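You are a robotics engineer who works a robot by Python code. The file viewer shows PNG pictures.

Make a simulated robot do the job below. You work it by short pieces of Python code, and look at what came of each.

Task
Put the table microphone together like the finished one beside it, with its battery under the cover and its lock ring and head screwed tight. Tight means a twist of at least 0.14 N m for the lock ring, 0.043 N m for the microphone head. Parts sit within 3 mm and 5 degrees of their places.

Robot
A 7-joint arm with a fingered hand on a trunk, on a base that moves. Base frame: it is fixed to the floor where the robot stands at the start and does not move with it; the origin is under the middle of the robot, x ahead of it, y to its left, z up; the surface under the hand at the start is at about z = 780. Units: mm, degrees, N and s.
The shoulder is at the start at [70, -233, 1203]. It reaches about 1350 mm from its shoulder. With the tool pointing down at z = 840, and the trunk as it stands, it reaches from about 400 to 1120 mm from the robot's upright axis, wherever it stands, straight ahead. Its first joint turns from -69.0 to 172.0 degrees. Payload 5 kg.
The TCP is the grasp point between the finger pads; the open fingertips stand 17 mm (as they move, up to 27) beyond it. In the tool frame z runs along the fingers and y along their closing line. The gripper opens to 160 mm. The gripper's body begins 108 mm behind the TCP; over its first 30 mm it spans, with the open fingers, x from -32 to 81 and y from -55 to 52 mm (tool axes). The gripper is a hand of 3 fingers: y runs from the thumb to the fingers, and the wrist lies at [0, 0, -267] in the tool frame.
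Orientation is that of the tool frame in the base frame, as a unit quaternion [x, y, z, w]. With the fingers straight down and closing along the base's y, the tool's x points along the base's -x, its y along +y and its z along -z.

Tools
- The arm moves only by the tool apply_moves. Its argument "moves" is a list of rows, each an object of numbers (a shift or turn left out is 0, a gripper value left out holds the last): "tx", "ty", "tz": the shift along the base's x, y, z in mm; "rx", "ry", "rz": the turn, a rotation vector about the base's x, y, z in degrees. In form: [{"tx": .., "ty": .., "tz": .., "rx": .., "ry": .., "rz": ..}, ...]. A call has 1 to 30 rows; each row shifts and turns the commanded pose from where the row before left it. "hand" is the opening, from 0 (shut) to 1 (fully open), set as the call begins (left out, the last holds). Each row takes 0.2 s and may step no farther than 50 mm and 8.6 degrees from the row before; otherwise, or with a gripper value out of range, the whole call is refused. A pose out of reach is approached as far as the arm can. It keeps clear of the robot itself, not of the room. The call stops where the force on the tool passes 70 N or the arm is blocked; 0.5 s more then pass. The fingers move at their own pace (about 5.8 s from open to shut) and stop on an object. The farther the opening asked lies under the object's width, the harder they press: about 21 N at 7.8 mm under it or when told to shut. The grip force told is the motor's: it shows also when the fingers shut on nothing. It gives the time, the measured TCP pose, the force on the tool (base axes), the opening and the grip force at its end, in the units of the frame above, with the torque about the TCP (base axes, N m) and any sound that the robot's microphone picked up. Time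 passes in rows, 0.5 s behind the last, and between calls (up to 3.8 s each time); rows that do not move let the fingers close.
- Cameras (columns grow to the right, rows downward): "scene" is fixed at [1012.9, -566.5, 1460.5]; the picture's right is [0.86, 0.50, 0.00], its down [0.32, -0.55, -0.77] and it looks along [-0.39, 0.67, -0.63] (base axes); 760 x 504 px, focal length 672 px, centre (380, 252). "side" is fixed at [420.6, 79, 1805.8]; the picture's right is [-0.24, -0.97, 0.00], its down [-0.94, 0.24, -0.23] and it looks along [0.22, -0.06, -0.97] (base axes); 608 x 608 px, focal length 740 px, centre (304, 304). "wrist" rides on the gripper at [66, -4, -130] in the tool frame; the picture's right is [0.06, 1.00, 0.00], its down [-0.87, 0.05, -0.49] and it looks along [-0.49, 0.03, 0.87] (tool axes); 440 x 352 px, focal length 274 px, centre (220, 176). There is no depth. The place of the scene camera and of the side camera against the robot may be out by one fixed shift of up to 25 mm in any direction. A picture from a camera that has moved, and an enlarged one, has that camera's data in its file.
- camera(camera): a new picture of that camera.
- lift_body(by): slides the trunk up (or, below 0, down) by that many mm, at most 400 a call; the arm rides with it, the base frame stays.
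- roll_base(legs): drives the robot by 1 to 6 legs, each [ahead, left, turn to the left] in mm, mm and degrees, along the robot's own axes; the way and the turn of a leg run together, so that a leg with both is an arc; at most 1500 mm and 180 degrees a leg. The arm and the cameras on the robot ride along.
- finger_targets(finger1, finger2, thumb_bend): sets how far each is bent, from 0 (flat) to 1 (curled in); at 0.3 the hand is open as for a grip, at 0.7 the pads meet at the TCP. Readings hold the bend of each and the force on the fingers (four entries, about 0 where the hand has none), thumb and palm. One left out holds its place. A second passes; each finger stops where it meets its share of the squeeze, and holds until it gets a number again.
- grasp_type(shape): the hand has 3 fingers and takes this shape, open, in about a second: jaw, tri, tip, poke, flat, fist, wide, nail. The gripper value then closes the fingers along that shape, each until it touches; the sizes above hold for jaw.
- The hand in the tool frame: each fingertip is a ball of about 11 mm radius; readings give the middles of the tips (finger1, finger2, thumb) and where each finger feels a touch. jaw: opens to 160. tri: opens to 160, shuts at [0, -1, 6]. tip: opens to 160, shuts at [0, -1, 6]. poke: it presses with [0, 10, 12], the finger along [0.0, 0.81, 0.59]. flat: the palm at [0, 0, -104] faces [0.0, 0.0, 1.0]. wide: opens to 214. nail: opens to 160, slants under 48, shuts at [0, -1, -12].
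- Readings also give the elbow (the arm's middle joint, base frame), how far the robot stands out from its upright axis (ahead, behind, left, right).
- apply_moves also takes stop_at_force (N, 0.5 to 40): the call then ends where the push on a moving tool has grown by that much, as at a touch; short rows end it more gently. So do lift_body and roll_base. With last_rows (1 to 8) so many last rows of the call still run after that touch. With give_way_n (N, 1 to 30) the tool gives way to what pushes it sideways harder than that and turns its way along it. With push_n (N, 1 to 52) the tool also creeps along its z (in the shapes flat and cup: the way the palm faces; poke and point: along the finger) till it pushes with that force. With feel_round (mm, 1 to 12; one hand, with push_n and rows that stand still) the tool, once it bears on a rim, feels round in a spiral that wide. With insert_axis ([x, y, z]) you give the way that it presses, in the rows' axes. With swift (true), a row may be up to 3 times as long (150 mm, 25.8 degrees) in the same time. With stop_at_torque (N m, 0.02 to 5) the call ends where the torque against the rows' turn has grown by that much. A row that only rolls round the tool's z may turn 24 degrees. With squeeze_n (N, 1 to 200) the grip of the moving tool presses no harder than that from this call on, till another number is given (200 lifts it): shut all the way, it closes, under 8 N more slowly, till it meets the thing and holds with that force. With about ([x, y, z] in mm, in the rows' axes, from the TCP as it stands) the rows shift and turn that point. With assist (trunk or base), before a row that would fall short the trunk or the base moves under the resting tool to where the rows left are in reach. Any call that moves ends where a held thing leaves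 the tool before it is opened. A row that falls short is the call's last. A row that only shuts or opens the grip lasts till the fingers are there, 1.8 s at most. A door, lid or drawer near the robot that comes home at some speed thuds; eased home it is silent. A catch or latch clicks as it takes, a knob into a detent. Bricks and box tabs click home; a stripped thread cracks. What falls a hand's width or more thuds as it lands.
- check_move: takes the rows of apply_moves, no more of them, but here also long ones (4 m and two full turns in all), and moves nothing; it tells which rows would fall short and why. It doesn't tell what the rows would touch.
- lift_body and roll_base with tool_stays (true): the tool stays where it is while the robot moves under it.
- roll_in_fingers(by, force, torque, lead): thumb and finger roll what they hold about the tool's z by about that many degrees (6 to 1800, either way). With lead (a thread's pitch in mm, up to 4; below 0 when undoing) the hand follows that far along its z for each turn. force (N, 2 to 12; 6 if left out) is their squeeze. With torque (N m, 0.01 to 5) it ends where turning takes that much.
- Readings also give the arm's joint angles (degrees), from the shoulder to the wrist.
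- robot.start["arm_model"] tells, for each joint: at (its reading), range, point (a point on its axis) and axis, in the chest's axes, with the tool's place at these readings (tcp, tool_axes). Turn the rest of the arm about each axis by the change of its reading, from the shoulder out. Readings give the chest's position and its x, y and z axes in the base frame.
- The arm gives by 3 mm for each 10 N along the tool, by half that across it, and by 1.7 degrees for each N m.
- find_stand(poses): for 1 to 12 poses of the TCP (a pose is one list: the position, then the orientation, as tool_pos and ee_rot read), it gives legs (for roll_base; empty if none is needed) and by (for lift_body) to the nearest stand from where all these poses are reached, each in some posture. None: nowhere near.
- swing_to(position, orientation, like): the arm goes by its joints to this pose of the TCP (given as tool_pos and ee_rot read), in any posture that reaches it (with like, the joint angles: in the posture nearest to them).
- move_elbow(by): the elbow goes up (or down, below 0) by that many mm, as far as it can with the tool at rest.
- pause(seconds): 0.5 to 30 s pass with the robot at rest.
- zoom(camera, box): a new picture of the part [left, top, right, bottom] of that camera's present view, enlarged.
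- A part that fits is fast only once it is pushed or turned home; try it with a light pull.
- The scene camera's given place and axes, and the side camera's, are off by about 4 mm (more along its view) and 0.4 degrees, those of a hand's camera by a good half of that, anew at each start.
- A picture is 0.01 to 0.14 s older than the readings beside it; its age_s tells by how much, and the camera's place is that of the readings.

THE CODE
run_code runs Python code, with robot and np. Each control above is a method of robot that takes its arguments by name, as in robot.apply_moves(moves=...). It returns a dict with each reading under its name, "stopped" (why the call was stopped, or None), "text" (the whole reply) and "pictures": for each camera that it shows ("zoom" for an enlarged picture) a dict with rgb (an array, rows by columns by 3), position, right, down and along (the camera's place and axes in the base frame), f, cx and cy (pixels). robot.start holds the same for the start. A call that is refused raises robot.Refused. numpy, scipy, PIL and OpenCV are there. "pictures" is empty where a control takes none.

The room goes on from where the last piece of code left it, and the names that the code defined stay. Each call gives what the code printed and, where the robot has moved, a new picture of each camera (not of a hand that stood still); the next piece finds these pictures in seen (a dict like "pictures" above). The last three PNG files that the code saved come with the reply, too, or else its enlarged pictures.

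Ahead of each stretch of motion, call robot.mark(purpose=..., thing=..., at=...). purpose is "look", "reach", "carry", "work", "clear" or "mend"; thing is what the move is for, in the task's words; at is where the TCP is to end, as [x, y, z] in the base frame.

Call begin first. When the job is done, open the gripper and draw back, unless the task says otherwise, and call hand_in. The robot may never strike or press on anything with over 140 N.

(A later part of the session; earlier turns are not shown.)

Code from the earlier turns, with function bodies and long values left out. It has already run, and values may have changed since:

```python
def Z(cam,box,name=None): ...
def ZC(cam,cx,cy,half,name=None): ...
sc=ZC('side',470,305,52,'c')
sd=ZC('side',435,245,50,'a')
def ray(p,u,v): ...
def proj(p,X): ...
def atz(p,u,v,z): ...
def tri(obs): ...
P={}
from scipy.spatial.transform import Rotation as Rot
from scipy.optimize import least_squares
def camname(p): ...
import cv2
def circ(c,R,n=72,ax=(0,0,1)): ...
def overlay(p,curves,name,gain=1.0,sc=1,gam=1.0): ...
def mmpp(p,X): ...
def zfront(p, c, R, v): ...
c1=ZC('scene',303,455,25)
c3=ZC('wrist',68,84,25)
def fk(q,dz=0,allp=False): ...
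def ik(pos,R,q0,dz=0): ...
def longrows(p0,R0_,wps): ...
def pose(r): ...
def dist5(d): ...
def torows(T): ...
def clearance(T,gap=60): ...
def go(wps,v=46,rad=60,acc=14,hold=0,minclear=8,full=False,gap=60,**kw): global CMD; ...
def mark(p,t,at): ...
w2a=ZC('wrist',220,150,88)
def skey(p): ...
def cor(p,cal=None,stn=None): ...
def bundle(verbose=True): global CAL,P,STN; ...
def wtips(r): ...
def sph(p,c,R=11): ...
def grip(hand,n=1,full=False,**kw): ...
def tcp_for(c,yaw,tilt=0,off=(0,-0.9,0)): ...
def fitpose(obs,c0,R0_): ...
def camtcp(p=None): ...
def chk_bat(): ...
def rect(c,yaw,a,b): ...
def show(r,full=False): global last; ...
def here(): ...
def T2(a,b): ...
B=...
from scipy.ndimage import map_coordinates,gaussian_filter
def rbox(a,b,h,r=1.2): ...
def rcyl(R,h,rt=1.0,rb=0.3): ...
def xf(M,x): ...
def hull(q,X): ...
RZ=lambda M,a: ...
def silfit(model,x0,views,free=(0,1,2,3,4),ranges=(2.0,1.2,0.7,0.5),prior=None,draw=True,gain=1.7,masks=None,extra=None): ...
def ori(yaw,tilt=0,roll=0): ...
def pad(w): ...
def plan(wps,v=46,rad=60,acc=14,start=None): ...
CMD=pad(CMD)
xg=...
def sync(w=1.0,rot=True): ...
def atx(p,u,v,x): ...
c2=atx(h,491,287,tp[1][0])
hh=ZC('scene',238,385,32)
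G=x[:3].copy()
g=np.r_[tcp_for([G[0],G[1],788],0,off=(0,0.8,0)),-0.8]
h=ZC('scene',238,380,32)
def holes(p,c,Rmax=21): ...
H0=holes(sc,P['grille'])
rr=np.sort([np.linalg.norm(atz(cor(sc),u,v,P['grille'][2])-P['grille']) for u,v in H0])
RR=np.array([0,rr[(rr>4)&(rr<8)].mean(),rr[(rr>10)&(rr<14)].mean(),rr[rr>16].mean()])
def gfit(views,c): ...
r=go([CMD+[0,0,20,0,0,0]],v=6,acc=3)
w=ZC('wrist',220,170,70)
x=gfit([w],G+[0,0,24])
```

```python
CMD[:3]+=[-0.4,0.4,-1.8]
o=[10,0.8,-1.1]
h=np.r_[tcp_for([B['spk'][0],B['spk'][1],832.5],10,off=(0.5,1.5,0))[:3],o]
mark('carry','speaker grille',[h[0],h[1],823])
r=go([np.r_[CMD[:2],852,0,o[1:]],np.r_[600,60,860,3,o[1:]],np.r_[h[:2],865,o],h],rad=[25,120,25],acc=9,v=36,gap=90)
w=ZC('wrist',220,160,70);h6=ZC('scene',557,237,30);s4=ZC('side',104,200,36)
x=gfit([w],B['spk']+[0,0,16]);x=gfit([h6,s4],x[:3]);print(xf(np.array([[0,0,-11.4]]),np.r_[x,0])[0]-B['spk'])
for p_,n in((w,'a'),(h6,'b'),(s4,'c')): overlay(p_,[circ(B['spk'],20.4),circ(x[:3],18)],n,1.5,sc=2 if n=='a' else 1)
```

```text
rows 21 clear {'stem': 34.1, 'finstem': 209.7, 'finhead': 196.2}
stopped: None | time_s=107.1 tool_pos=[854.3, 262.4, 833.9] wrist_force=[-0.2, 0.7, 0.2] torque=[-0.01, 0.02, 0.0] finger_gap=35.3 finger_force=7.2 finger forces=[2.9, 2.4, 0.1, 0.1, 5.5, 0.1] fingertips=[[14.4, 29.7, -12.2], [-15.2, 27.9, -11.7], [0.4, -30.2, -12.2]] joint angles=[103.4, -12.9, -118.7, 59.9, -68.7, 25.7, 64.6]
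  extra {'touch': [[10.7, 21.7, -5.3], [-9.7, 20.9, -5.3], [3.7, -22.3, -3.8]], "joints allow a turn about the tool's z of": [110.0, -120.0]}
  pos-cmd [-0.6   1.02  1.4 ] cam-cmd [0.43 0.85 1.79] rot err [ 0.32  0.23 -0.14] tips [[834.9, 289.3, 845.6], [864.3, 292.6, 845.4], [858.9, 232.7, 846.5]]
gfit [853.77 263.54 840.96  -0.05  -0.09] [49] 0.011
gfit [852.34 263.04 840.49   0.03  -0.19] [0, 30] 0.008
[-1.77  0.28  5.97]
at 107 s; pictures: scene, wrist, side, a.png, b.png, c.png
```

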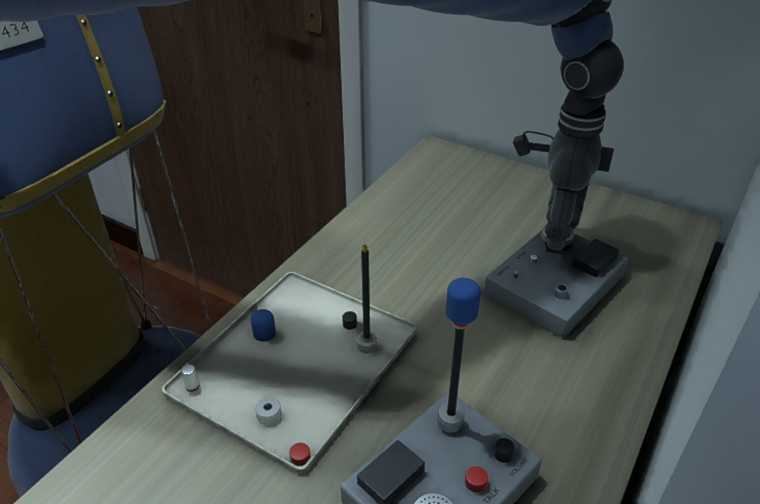

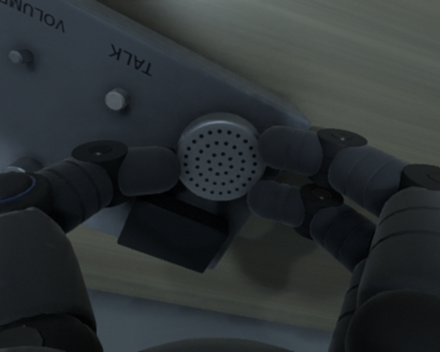

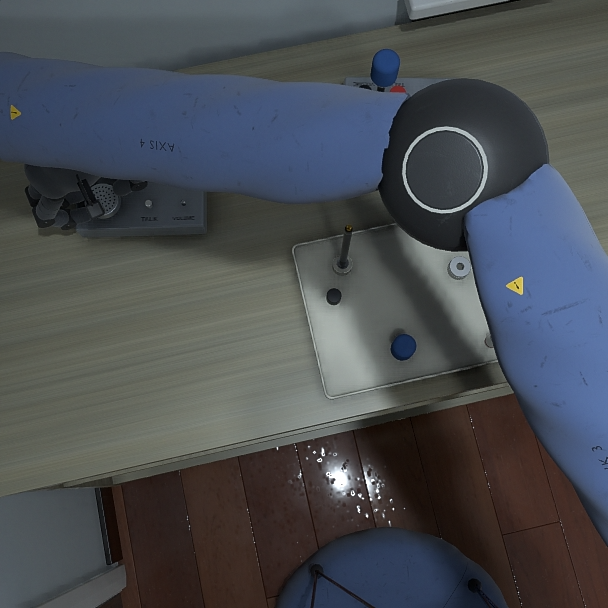

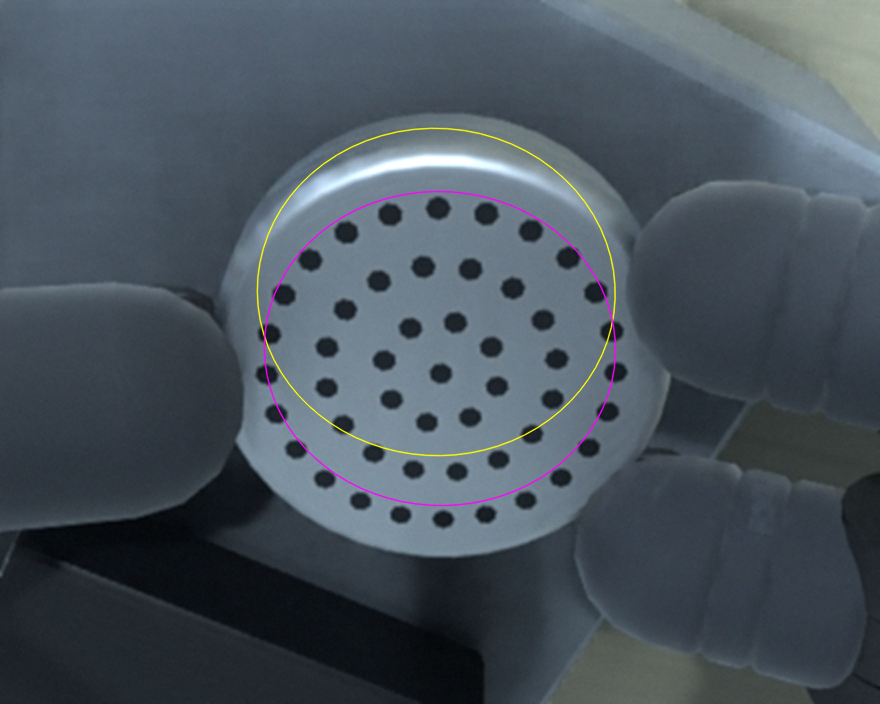

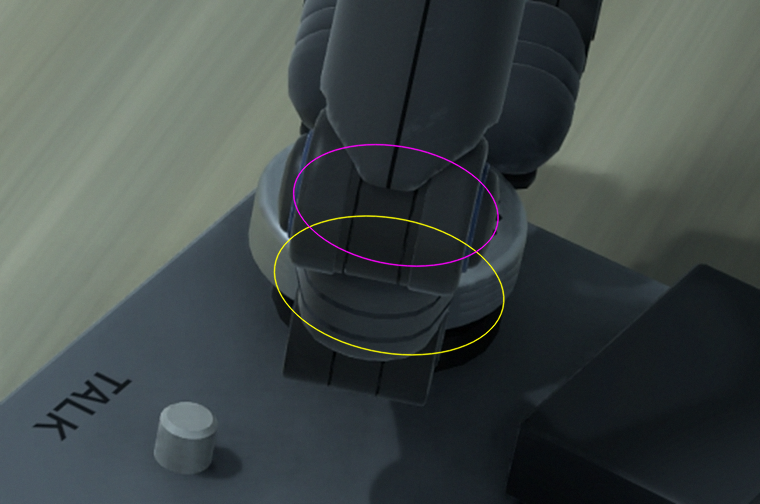

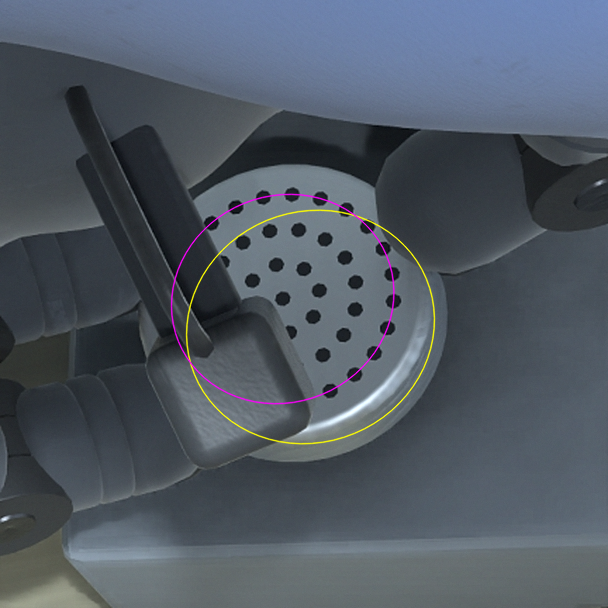

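```python
o_,d_=ray(cor(s4),*proj(cor(s4),x[:3]))
M=rcyl(*xg[6:9])
xx=silfit(lambda y:M+d_*y[6],np.r_[x[:3],0,0,0,0],[h6],free=(6,),ranges=(1,.6,.4),masks=[lambda u,v:((u<275)|(u>500))&(v>170)&(v<290)])
gx=xx[:3]+d_*xx[6];print(gx-B['spk'])
ww=ZC('wrist',75,80,55);overlay(ww,[circ(B['talk'],4.3),circ(B['vol'],2)],'b',1.8,sc=2)
print(atz(cor(h6),188,417,B['talk'][2])-B['talk'])
```

```text
fit [852.34 263.04 840.49   0.     0.     0.    -1.17] n [61] med 0.097
[-2.27  0.07 18.42]
[-0.01  0.09  0.  ]
at 107 s; pictures: a.png, b.png
```

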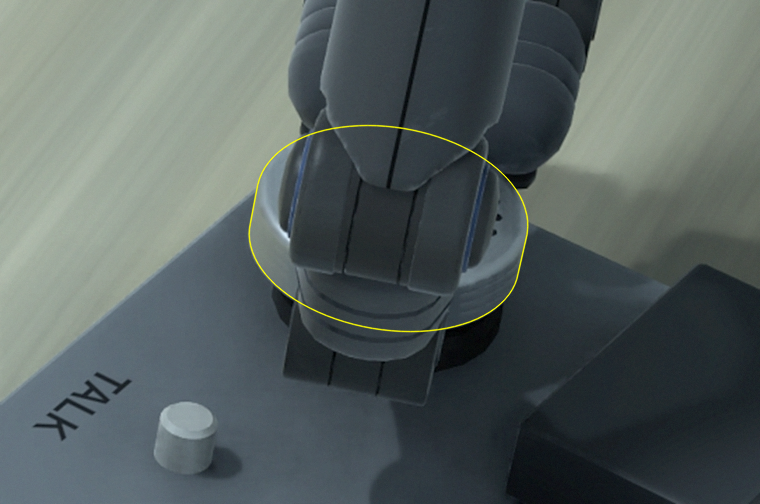

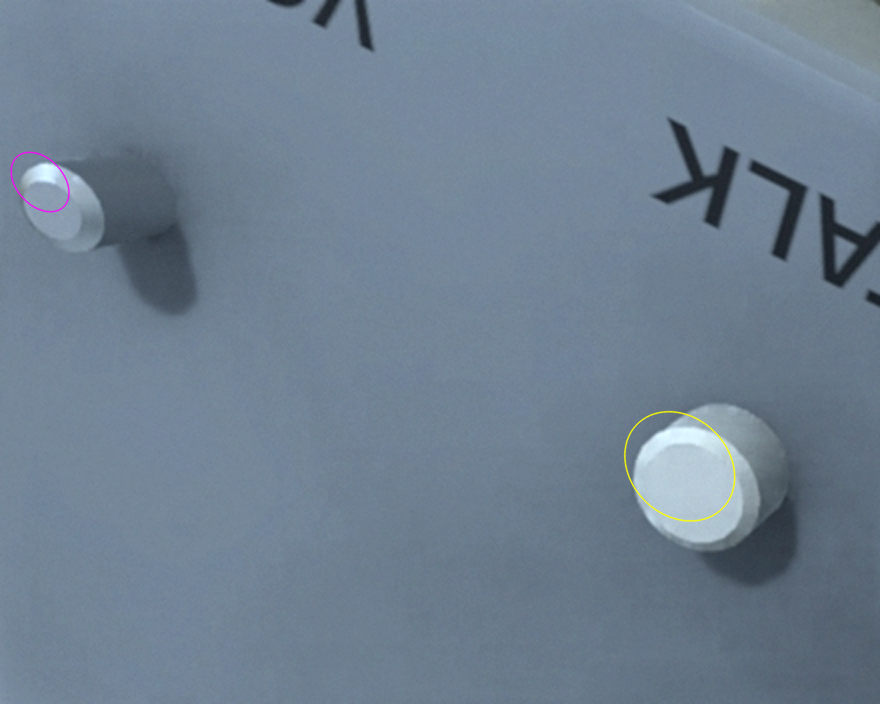

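```python
def gmeas(c):
    h6=ZC('scene',557,237,30);s4=ZC('side',104,200,36)
    x=gfit([h6,s4],c);o_,d_=ray(cor(s4),*proj(cor(s4),x[:3]))
    x[:3]=o_+d_*(c[2]-o_[2])/d_[2]
    xx=silfit(lambda y:M+d_*y[6],np.r_[x,0,0],[h6],free=(6,),ranges=(1,.6,.4),masks=[lambda u,v:((u<275)|(u>505))])
    gx=xx[:3]+d_*xx[6];print('off',gx-B['spk']);return gx
r=go([CMD+[2.2,-0.2,-2,0,0,0],CMD+[2.2,-0.2,-5.5,0,0,0]],v=2,acc=2,rad=1)
gx=gmeas(gx+[2.2,0,-5.5])
```

```text
rows 4 clear {'stem': 265.8, 'finstem': 311.3, 'finhead': 304.5}
stopped: None | time_s=108.1 tool_pos=[857.0, 259.6, 827.9] wrist_force=[-0.5, -0.2, 0.8] torque=[0.01, -0.01, -0.01] finger_gap=35.3 finger_force=6.9 finger forces=[3.0, 2.5, 0.1, 0.1, 5.5, 0.0] fingertips=[[14.4, 29.7, -12.2], [-15.2, 27.9, -11.7], [0.4, -30.2, -12.2]] joint angles=[103.0, -13.0, -118.9, 59.4, -68.6, 25.6, 64.3]
  extra {'touch': [[10.5, 22.0, -5.2], [-10.1, 20.8, -4.7], [3.9, -22.1, -3.2]], "joints allow a turn about the tool's z of": [110.0, -120.0]}
  pos-cmd [-0.1  -1.58  0.9 ] cam-cmd [1.43 0.45 1.19] rot err [ 0.32  0.23 -0.14] tips [[837.6, 286.5, 839.6], [867.0, 289.8, 839.4], [861.6, 229.9, 840.5]]
gfit [854.8  262.07 834.04   0.17  -0.12] [0, 30] 0.009
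fit [853.94 261.72 836.04   0.17  -0.12   0.     0.41] n [70] med 0.098
off [-0.05 -0.98 12.55]
at 108 s; pictures: scene, wrist, side, a.png
```

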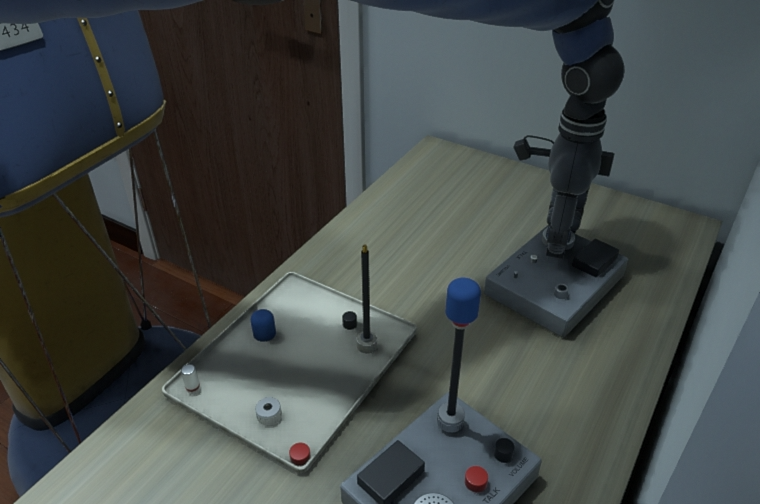

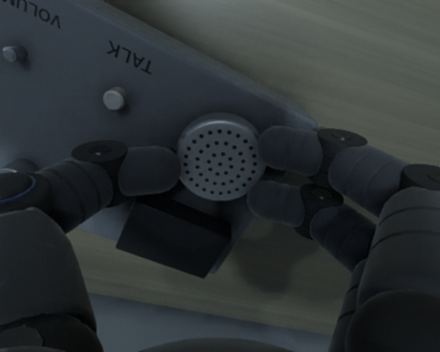

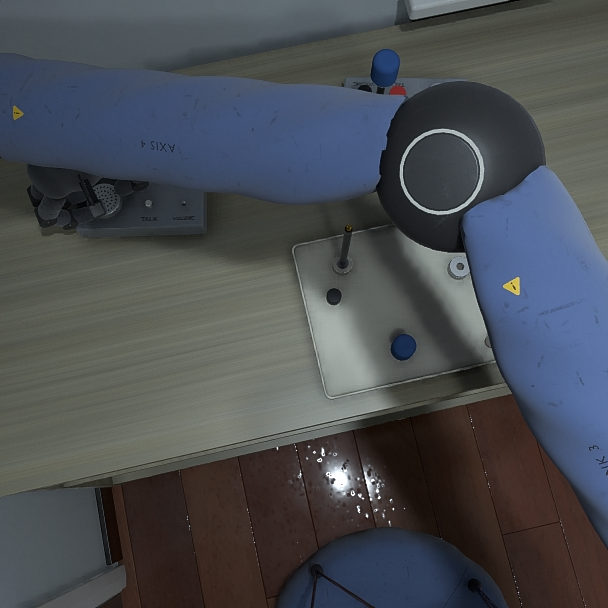

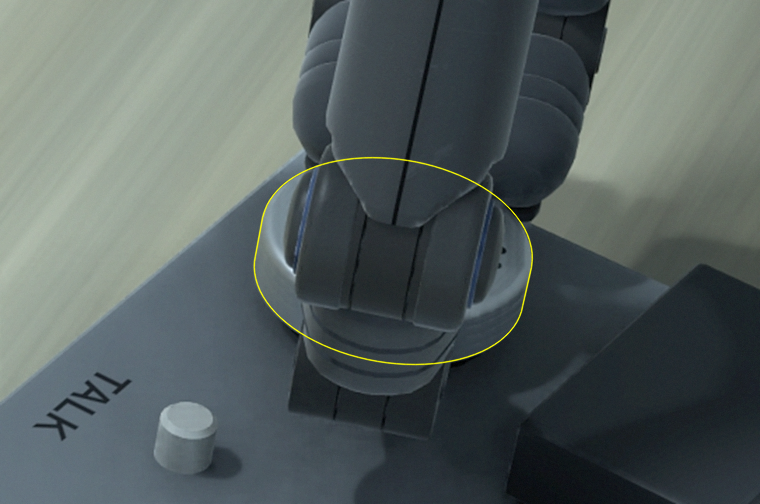

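```python
mark('work','speaker grille',[CMD[0],CMD[1],821])
r=go([CMD+[0,0.7,-0.5,0,0,0],CMD+[0,0.7,-9,0,0,0]],v=1,acc=2,rad=0.3,stop_at_force=9)
gx=gmeas(gx+[0,0.7,here()[2]-828.1])
```

```text
rows 10 clear {'stem': 266.7, 'finstem': 311.3, 'finhead': 304.9}
stopped: None | time_s=110.4 tool_pos=[857.1, 262.5, 820.7] wrist_force=[0.3, 0.6, 9.1] torque=[0.01, 0.03, 0.0] finger_gap=36.2 finger_force=7.2 finger forces=[5.7, 4.6, 0.0, 0.1, 7.8, 0.0] fingertips=[[14.4, 29.7, -12.2], [-14.8, 28.2, -12.4], [0.4, -30.2, -12.2]] joint angles=[102.4, -13.2, -119.1, 59.0, -68.4, 25.4, 64.2]
  extra {'touch': [[11.4, 23.4, -5.0], [-10.2, 21.3, -4.1], [5.3, -20.4, -2.8]], "joints allow a turn about the tool's z of": [110.0, -120.0], 'heard': 'snap'}
  pos-cmd [0.   0.62 2.7 ] cam-cmd [ 0.43 -0.05  3.09] rot err [ 0.32  0.23 -0.14] tips [[837.7, 289.4, 832.4], [866.7, 293.0, 832.9], [861.7, 232.8, 833.3]]
gfit [855.08 263.32 828.32  -0.23  -0.21] [0, 30] 0.01
fit [855.04 263.31 828.47  -0.23  -0.21   0.    -1.84] n [71] med 0.083
off [0.16 0.23 7.01]
at 110 s; pictures: scene, wrist, side, a.png
```

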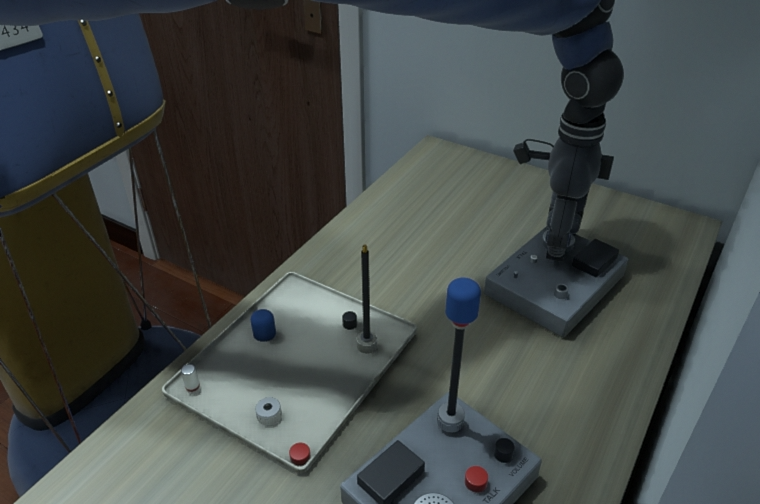

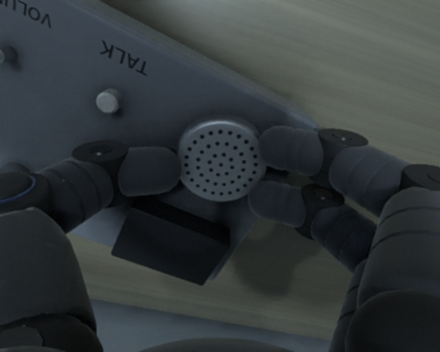

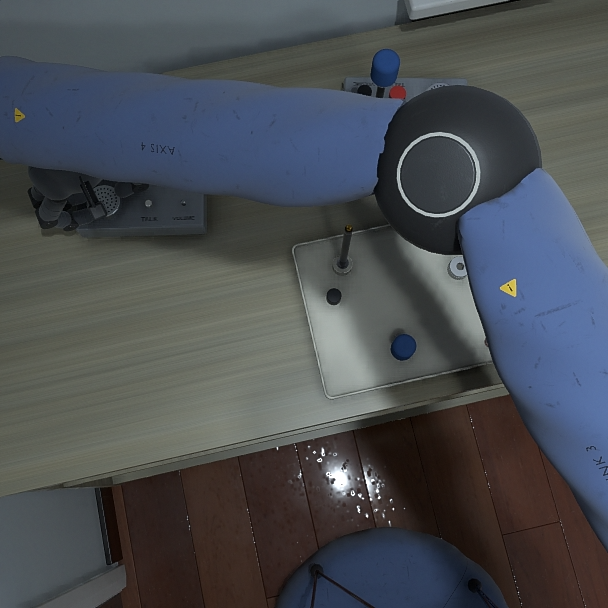

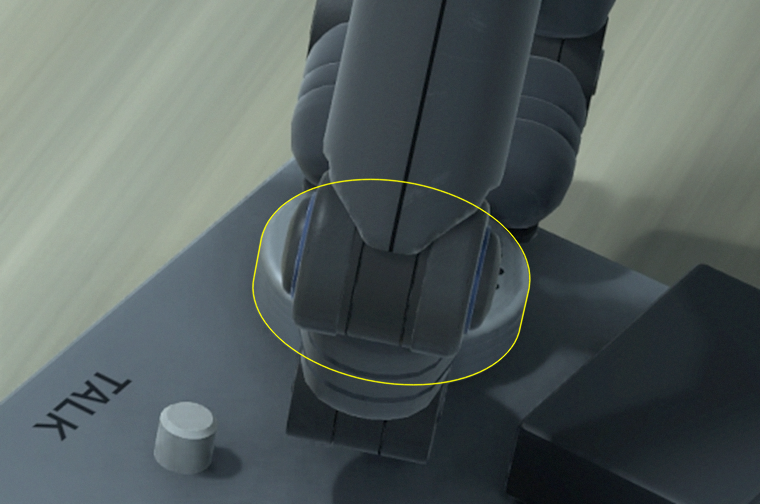

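```python
r=robot.apply_moves(moves=[{'tz':1.4}]*3+[{'tz':0}]*3);CMD[2]+=4.2;show(r)
gx=gmeas(gx)
assert gx[2]-B['spk'][2]<7.6
xb=silfit(lambda x:rcyl(x[6],x[7],x[8]),np.r_[P['button']+[0,0,1],0,0,0,12,14,1.2],[c1,c2,c3,w2a],free=(0,1,2,6,7,8),ranges=(1,.7,.5,.4),draw=False,masks=[lambda u,v:v<300,None,None,None])
mark('clear','speaker grille',[CMD[0],CMD[1],900])
r=grip(44/160)
sync(0.7)
g=np.r_[tcp_for([xb[0],xb[1],790],0,off=(0,2.4,0)),-0.8]
mark('reach','talk button cap',g)
r=go([[CMD[0],CMD[1],930,10,0],[760,20,1020,5,0],[g[0],g[1],990,0,0],np.r_[g[:2],812,g[3:]]],rad=[50,100,70],acc=14,hold=0,gap=90)
w=ZC('wrist',220,160,70)
x=silfit(rcyl(*xb[6:9]),np.r_[xb[:3],0,0,0],[w],free=(0,1));print(x[:3]-xb[:3])
```

```text
stopped: None | time_s=111.7 tool_pos=[856.8, 262.3, 822.5] wrist_force=[1.9, 2.0, -1.3] torque=[0.02, -0.01, -0.02] finger_gap=35.6 finger_force=6.8 finger forces=[4.4, 4.2, 0.1, 0.1, 4.5, 0.0] fingertips=[[14.5, 28.2, -11.5], [-14.8, 28.2, -12.4], [0.6, -28.4, -13.1]] joint angles=[102.6, -13.0, -118.9, 59.3, -68.4, 25.2, 64.3]
  extra {'mean force': [2.64, 2.9, -0.92], 'touch': [[11.4, 23.0, -5.5], [-9.9, 22.3, -3.7], [3.3, -21.2, -2.9]], "joints allow a turn about the tool's z of": [110.0, -120.0]}
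  pos-cmd [-0.3   0.42  0.3 ] cam-cmd [ 0.45 -0.61 -0.33] rot err [ 0.21  0.22 -0.14] tips [[837.5, 287.7, 833.4], [866.4, 292.8, 834.6], [860.9, 234.4, 836.0]]
gfit [855.02 263.29 828.49   0.15  -0.14] [0, 29] 0.008
fit [854.33 263.   830.13   0.15  -0.14   0.    -0.07] n [72] med 0.096
off [0.15 0.22 7.07]
Traceback (most recent call last):
  File "code56", line 5, in <module>
    xb=silfit(lambda x:rcyl(x[6],x[7],x[8]),np.r_[P['button']+[0,0,1],0,0,0,12,14,1.2],[c1,c2,c3,w2a],free=(0,1,2,6,7,8),ranges=(1,.7,.5,.4),draw=False,masks=[lambda u,v:v<300,None,None,None])
  File "code32", line 5, in silfit
    ims=[gaussian_filter(np.sqrt(p['rgb'].astype(float)),(0.8,0.8,0)) for p in views];qs=[cor(p) for p in views]
                                 ~^^^^^^^
IndexError: only integers, slices (`:`), ellipsis (`...`), numpy.newaxis (`None`) and integer or boolean arrays are valid indices
at 112 s; pictures: scene, wrist, side, a.png
```

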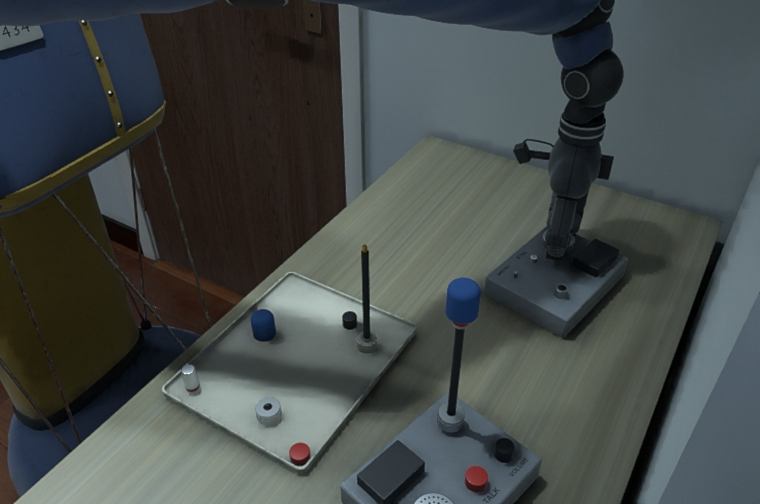

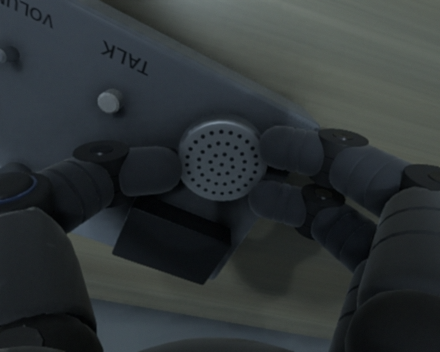

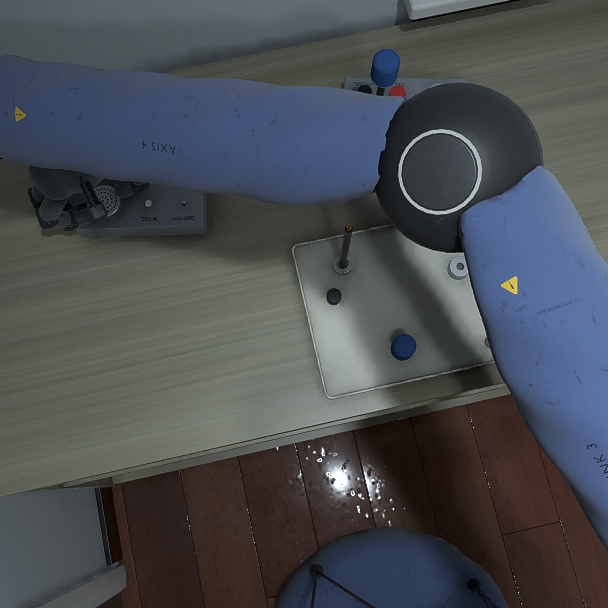

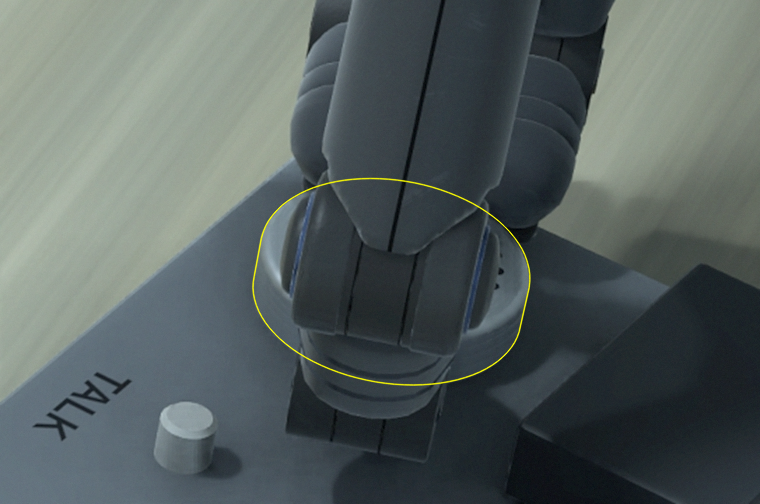

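```python
xb=silfit(lambda x:rcyl(x[6],x[7],x[8]),np.r_[P['button']+[0,0,1],0,0,0,12,14,1.2],[c1,sd,c3,w2a],free=(0,1,2,6,7,8),ranges=(1,.7,.5,.4),draw=False,masks=[lambda u,v:v<300,None,None,None])
mark('clear','speaker grille',[CMD[0],CMD[1],900])
r=grip(44/160)
sync(0.7)
g=np.r_[tcp_for([xb[0],xb[1],790],0,off=(0,2.4,0)),-0.8]
mark('reach','talk button cap',g)
r=go([[CMD[0],CMD[1],930,10,0],[735,20,1020,5,0],[g[0],g[1],1000,0,0],np.r_[g[:2],812,g[3:]]],rad=[50,100,70],acc=14,gap=90)
w=ZC('wrist',220,160,70)
x=silfit(rcyl(*xb[6:9]),np.r_[xb[:3],0,0,0],[w],free=(0,1));print(x[:3]-xb[:3])
```

```text
fit [ 717.29 -226.11  797.66    0.      0.      0.     11.92   13.51    1.42] n [77, 114, 126, 53] med 0.089
stopped: None | time_s=113.7 tool_pos=[856.8, 262.2, 822.6] wrist_force=[-0.6, 1.6, 0.2] torque=[0.03, -0.01, 0.03] finger_gap=42.3 finger_force=0.0 finger forces=[0.0, 0.0, 0.1, 0.0, 0.0, 0.0] fingertips=[[14.7, 32.7, -12.0], [-15.3, 32.1, -12.4], [0.4, -34.1, -13.0]] joint angles=[102.5, -13.1, -118.9, 59.2, -68.5, 25.2, 64.2]
  extra {'mean force': [-0.27, 0.96, -0.26], "joints allow a turn about the tool's z of": [110.0, -120.0]}
  pos-cmd [-0.3   0.32  0.4 ] cam-cmd [ 0.45 -0.61 -0.23] rot err [ 0.21  0.22 -0.14] tips [[836.6, 292.0, 833.9], [866.2, 296.6, 834.7], [862.1, 228.7, 836.1]]
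rows 21 clear {'stem': 18.3, 'finstem': 83.8, 'finhead': 70.1}
stopped: None | time_s=118.9 tool_pos=[717.1, -228.8, 812.8] wrist_force=[0.3, -0.8, 0.0] torque=[0.04, 0.01, 0.03] finger_gap=42.4 finger_force=0.2 finger forces=[0.1, 0.0, 0.0, 0.0, 0.1, 0.0] fingertips=[[15.2, 33.0, -10.8], [-15.3, 32.1, -12.4], [0.4, -34.1, -13.0]] joint angles=[112.8, 37.2, -126.9, 111.3, -63.4, 8.4, 70.3]
  extra {"joints allow a turn about the tool's z of": [100.0, -240.0]}
  pos-cmd [-0.19 -0.29  0.8 ] cam-cmd [-0.79 -0.09  1.67] rot err [0.23 0.   0.  ] tips [[701.9, -195.7, 823.3], [732.4, -196.6, 824.9], [716.7, -262.8, 826.1]]
fit [ 716.04 -225.87  797.66    0.      0.      0.  ] n [110] med 0.08
[-1.24  0.24  0.  ]
at 119 s; pictures: scene, wrist, side, a.png
```

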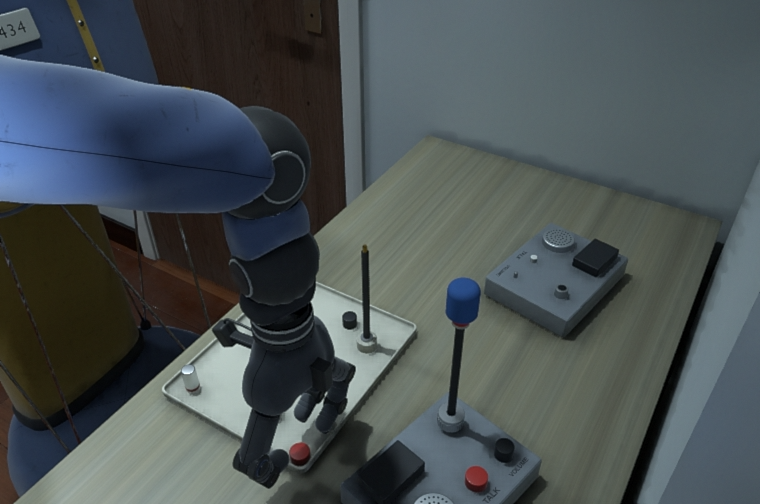

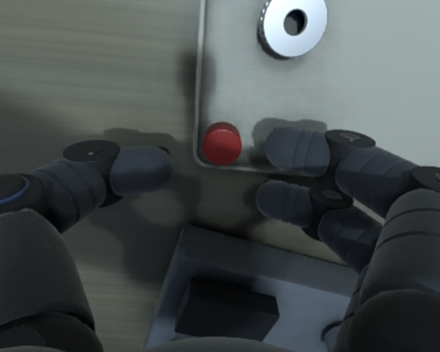

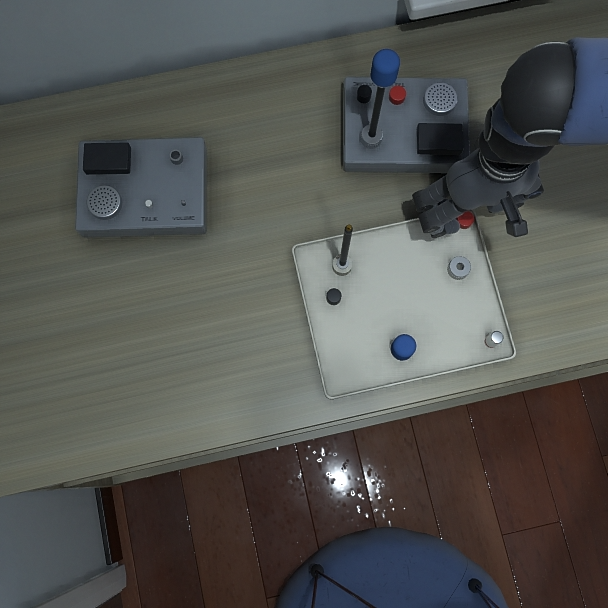

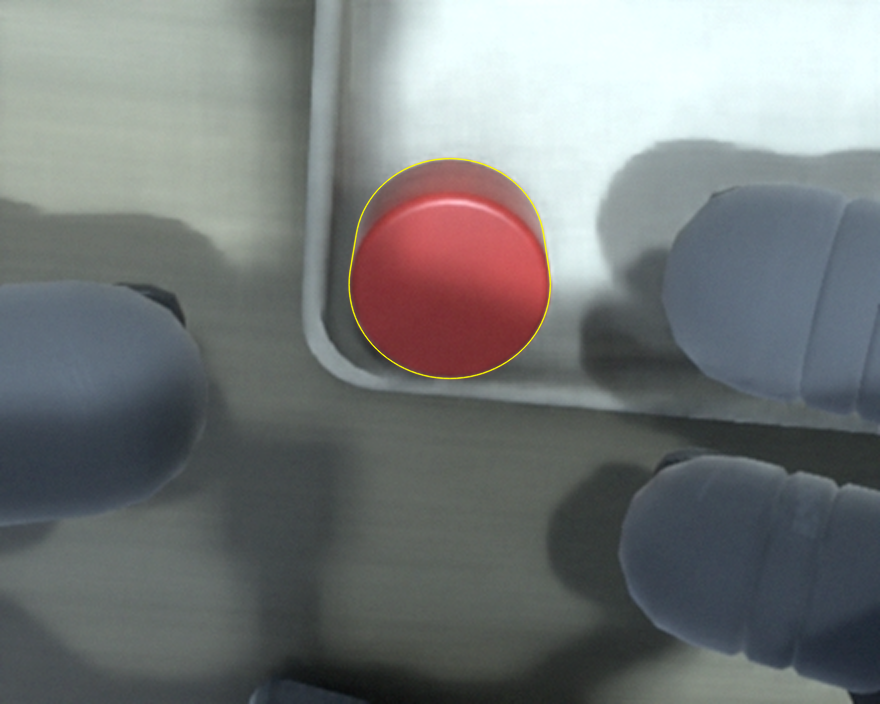

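```python
CMD[:3]+=[-0.3,-0.2,1.2]
r=go([np.r_[g[:2],790,g[3:]]],v=6,acc=3,hand=22/160)
r=grip(0,squeeze_n=7)
mark('carry','talk button cap',[B['talk'][0],B['talk'][1],827])
r=robot.apply_moves(moves=[{'tz':0.3}]*8+[{'tz':0.8},{'tz':1.8},{'tz':3},{'tz':2}]);CMD[2]+=10;show(r)
w=ZC('wrist',220,170,55);h=ZC('scene',298,448,25);s=ZC('side',465,218,25)
MB=rcyl(*xb[6:9])
x=silfit(MB,np.r_[xb[:3]+[0,0,9],0,0,0],[h,s,w],free=(0,1,2));print(x[:3]-xb[:3])
```

```text
rows 6 clear {'stem': 121.4, 'finstem': 97.6, 'finhead': 85.3}
stopped: None | time_s=120.5 tool_pos=[716.6, -230.4, 790.8] wrist_force=[0.9, -0.1, 0.3] torque=[0.03, -0.01, -0.01] finger_gap=21.6 finger_force=0.0 finger forces=[0.0, 1.2, 0.0, 0.1, 0.0, 0.0] fingertips=[[15.0, 21.6, -12.2], [-14.6, 21.1, -12.4], [-0.1, -23.1, -13.5]] joint angles=[110.8, 37.0, -127.1, 110.6, -62.5, 6.8, 69.9]
  extra {'touch': [None, [-15.3, 21.0, -2.2], None], "joints allow a turn about the tool's z of": [100.0, -240.0]}
  pos-cmd [-0.69 -1.89  0.8 ] cam-cmd [-0.09 -0.49  0.97] rot err [0.23 0.   0.  ] tips [[701.6, -208.7, 802.8], [731.2, -209.2, 803.0], [716.7, -253.4, 804.5]]
stopped: None | time_s=121.6 tool_pos=[716.5, -230.6, 790.7] wrist_force=[0.5, -0.3, 0.3] torque=[0.0, -0.03, 0.0] finger_gap=12.6 finger_force=7.0 finger forces=[3.1, 3.3, 0.0, 0.0, 4.8, 0.0] fingertips=[[14.3, 15.6, -11.7], [-14.7, 16.2, -12.1], [-0.4, -19.6, -13.8]] joint angles=[110.8, 37.0, -127.1, 110.6, -62.5, 6.8, 69.9]
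  extra {'mean force': [0.31, 0.03, 1.46], 'touch': [[8.6, 9.0, -1.7], [-10.0, 10.2, -2.0], [2.0, -10.5, -4.4]], "joints allow a turn about the tool's z of": [100.0, -240.0]}
  pos-cmd [-0.79 -2.09  0.7 ] cam-cmd [-0.19 -0.69  0.87] rot err [0.23 0.   0.  ] tips [[702.2, -214.9, 802.2], [731.2, -214.3, 802.6], [716.9, -250.1, 804.7]]
stopped: None | time_s=124.2 tool_pos=[717.7, -228.6, 799.4] wrist_force=[0.2, -0.8, 0.8] torque=[0.0, 0.01, -0.04] finger_gap=12.4 finger_force=6.9 finger forces=[3.5, 3.0, 0.1, 0.0, 5.1, 0.0] fingertips=[[14.3, 15.6, -11.7], [-14.7, 16.2, -12.1], [-0.4, -19.6, -13.8]] joint angles=[111.4, 37.2, -126.7, 110.8, -63.1, 7.4, 70.0]
  extra {'touch': [[9.0, 8.7, -2.6], [-9.5, 7.9, -2.0], [0.9, -11.1, -4.5]], "joints allow a turn about the tool's z of": [100.0, -240.0]}
  pos-cmd [ 0.41 -0.09 -0.6 ] cam-cmd [ 0.11 -0.09 -0.83] rot err [0.23 0.   0.  ] tips [[703.4, -212.9, 810.9], [732.4, -212.3, 811.3], [718.1, -248.1, 813.4]]
fit [ 717.46 -226.64  805.13    0.      0.      0.  ] n [86, 36, 77] med 0.094
[ 0.17 -0.52  7.47]
at 124 s; pictures: scene, wrist, side, a.png, b.png, c.png
```

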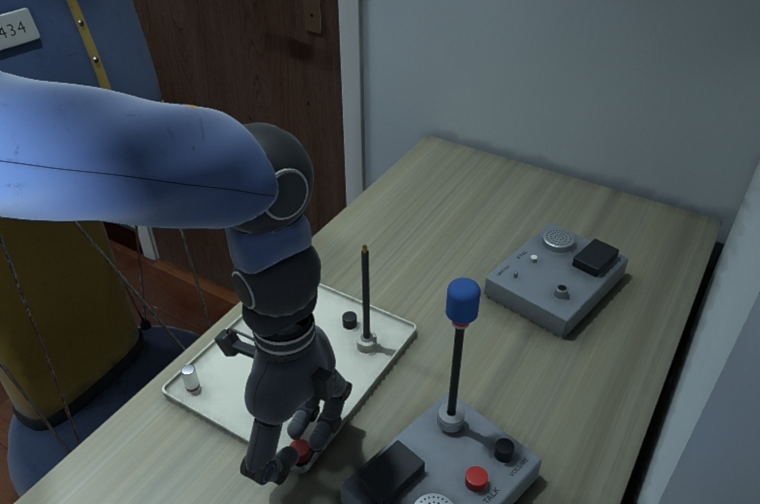

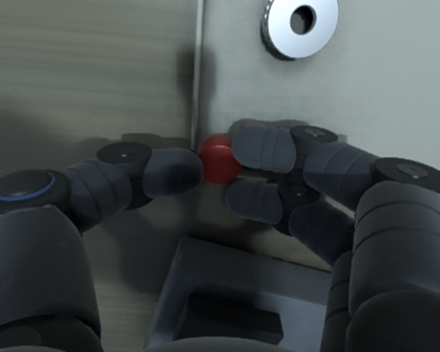

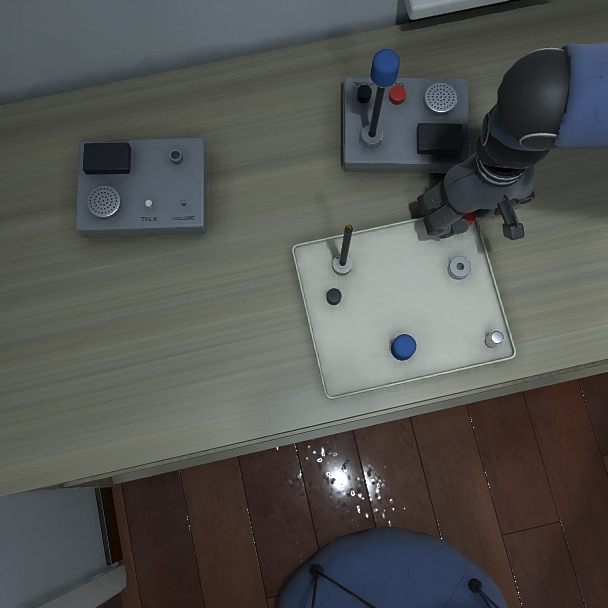

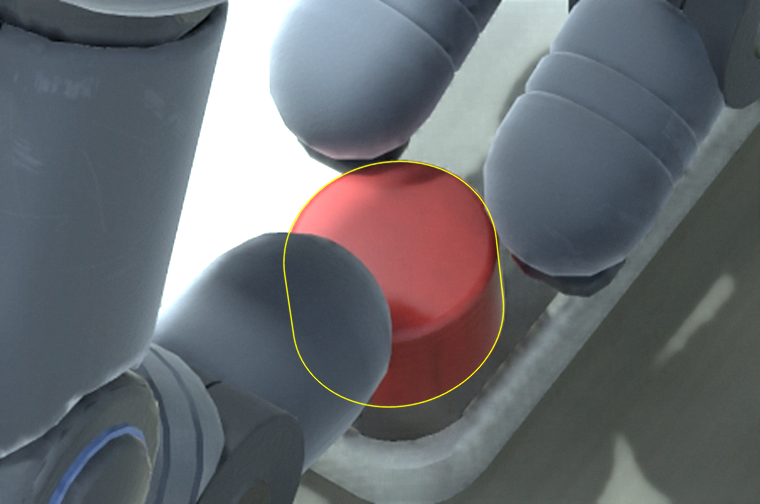

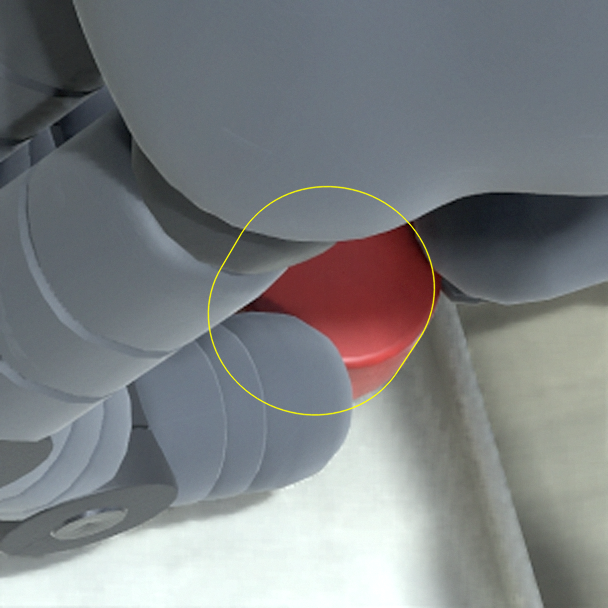

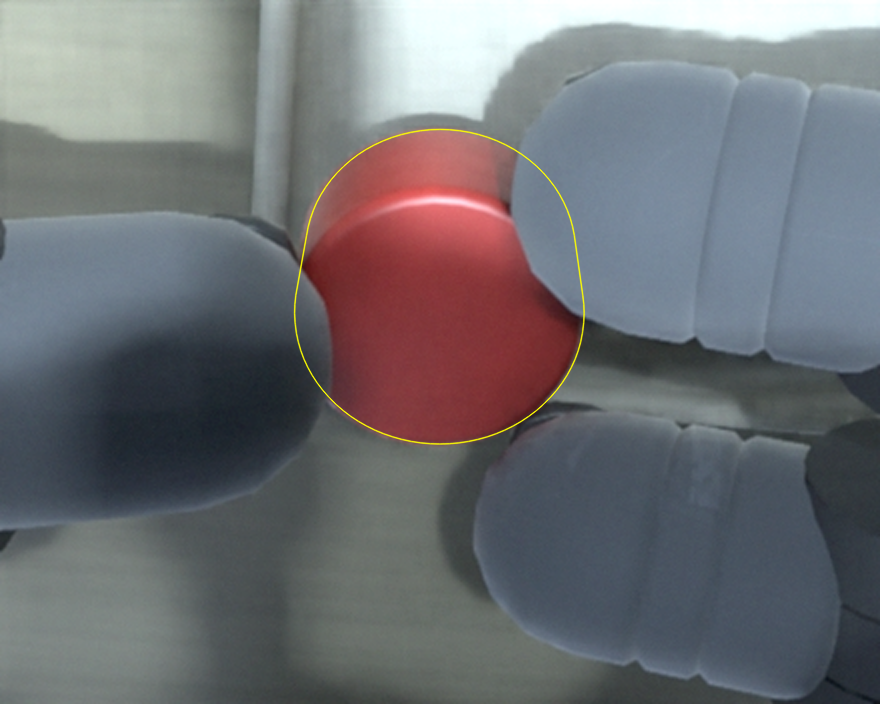

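```python
def redmask(p,grow=3):
    I=p['rgb'].astype(float);m=((I[...,0]>1.25*I[...,1])&(I[...,0]>1.2*I[...,2])).astype(np.uint8)
    m=cv2.dilate(m,np.ones((2*grow+1,2*grow+1),np.uint8));return m
x=silfit(MB,np.r_[x[:3],0,0,0],[h,s],free=(0,1,2,3,4),ranges=(1,.7,.5,.4),masks=[lambda u,v:~((u<392)&(v>232)),lambda u,v:(u>358)&(v>295)],draw=False)
x2=silfit(MB,np.r_[x[:3],0,0,0],[w],free=(0,1,2,3,4),ranges=(1.5,1,.7,.5,.4),masks=[lambda u,v:((v<250)&(u<505))|((v>330)&(u>340))],prior=[3,3,.5,5,5,5])
```

```text
fit [ 717.87 -227.14  806.2     0.07   -1.03    0.  ] n [80, 22] med 0.05
fit [ 716.22 -226.53  806.11   -2.48   -5.16    0.  ] n [78] med 0.043
at 124 s; pictures: a.png
```

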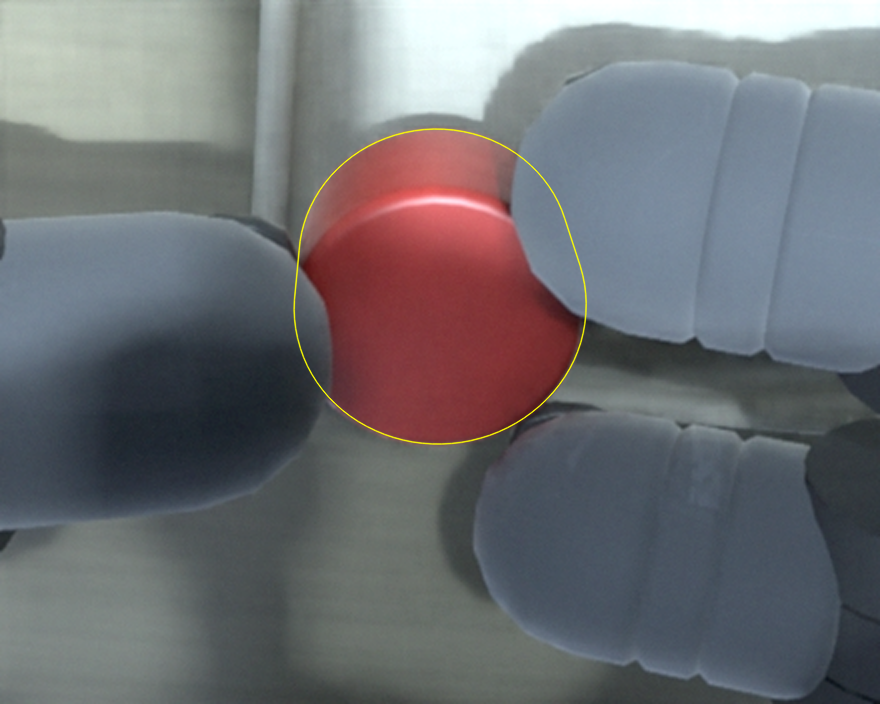

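```python
CMD[:3]+=[0.2,-0.1,-0.5]
o=[50,-0.7,-0.5]
h=np.r_[tcp_for([B['talk'][0],B['talk'][1],837],50,off=(-0.2,1.6,0))[:3],o]
r=go([np.r_[CMD[:2],866,0,o[1:]],np.r_[768,-125,870,0,o[1:]],np.r_[778,0,870,8,o[1:]],np.r_[h[:2],870,o],h],rad=[30,60,60,22],acc=9,v=36,gap=70)
def bmeas(c):
    global h6,s4,w
    h6=ZC('scene',534,252,21);s4=ZC('side',148,200,26);w=ZC('wrist',220,150,90)
    return h6,s4,w
bmeas(0)
for p_,n in((h6,'a'),(s4,'b'),(w,'c')): overlay(p_,[circ(B['talk'],5.1),circ(B['talk']-[0,0,8.5],5.1),circ(B['vol'],2)],n,1.8,sc=2 if n=='c' else 1)
```

```text
rows 20 clear {'stem': 18.8, 'finstem': 34.1, 'finhead': 21.7}
stopped: None | time_s=128.5 tool_pos=[838.2, 203.3, 837.3] wrist_force=[-0.1, 0.4, 0.7] torque=[-0.01, 0.0, 0.03] finger_gap=11.8 finger_force=6.8 finger forces=[4.1, 4.4, 0.0, 0.0, 5.3, 0.1] fingertips=[[14.3, 15.6, -11.7], [-15.0, 14.5, -11.6], [-0.1, -18.4, -13.1]] joint angles=[109.1, -7.6, -124.9, 72.3, -59.5, 28.5, 31.6]
  extra {'touch': [[8.7, 8.9, -1.8], [-9.4, 8.4, -1.7], [0.5, -11.2, -4.0]], "joints allow a turn about the tool's z of": [150.0, -220.0]}
  pos-cmd [0.09 1.41 0.3 ] cam-cmd [ 0.38 -0.41  0.27] rot err [ 0.29 -0.2   0.21] tips [[817.0, 202.4, 849.0], [836.6, 224.2, 848.7], [852.4, 191.7, 850.5]]
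at 129 s; pictures: scene, wrist, side, a.png, b.png, c.png
```

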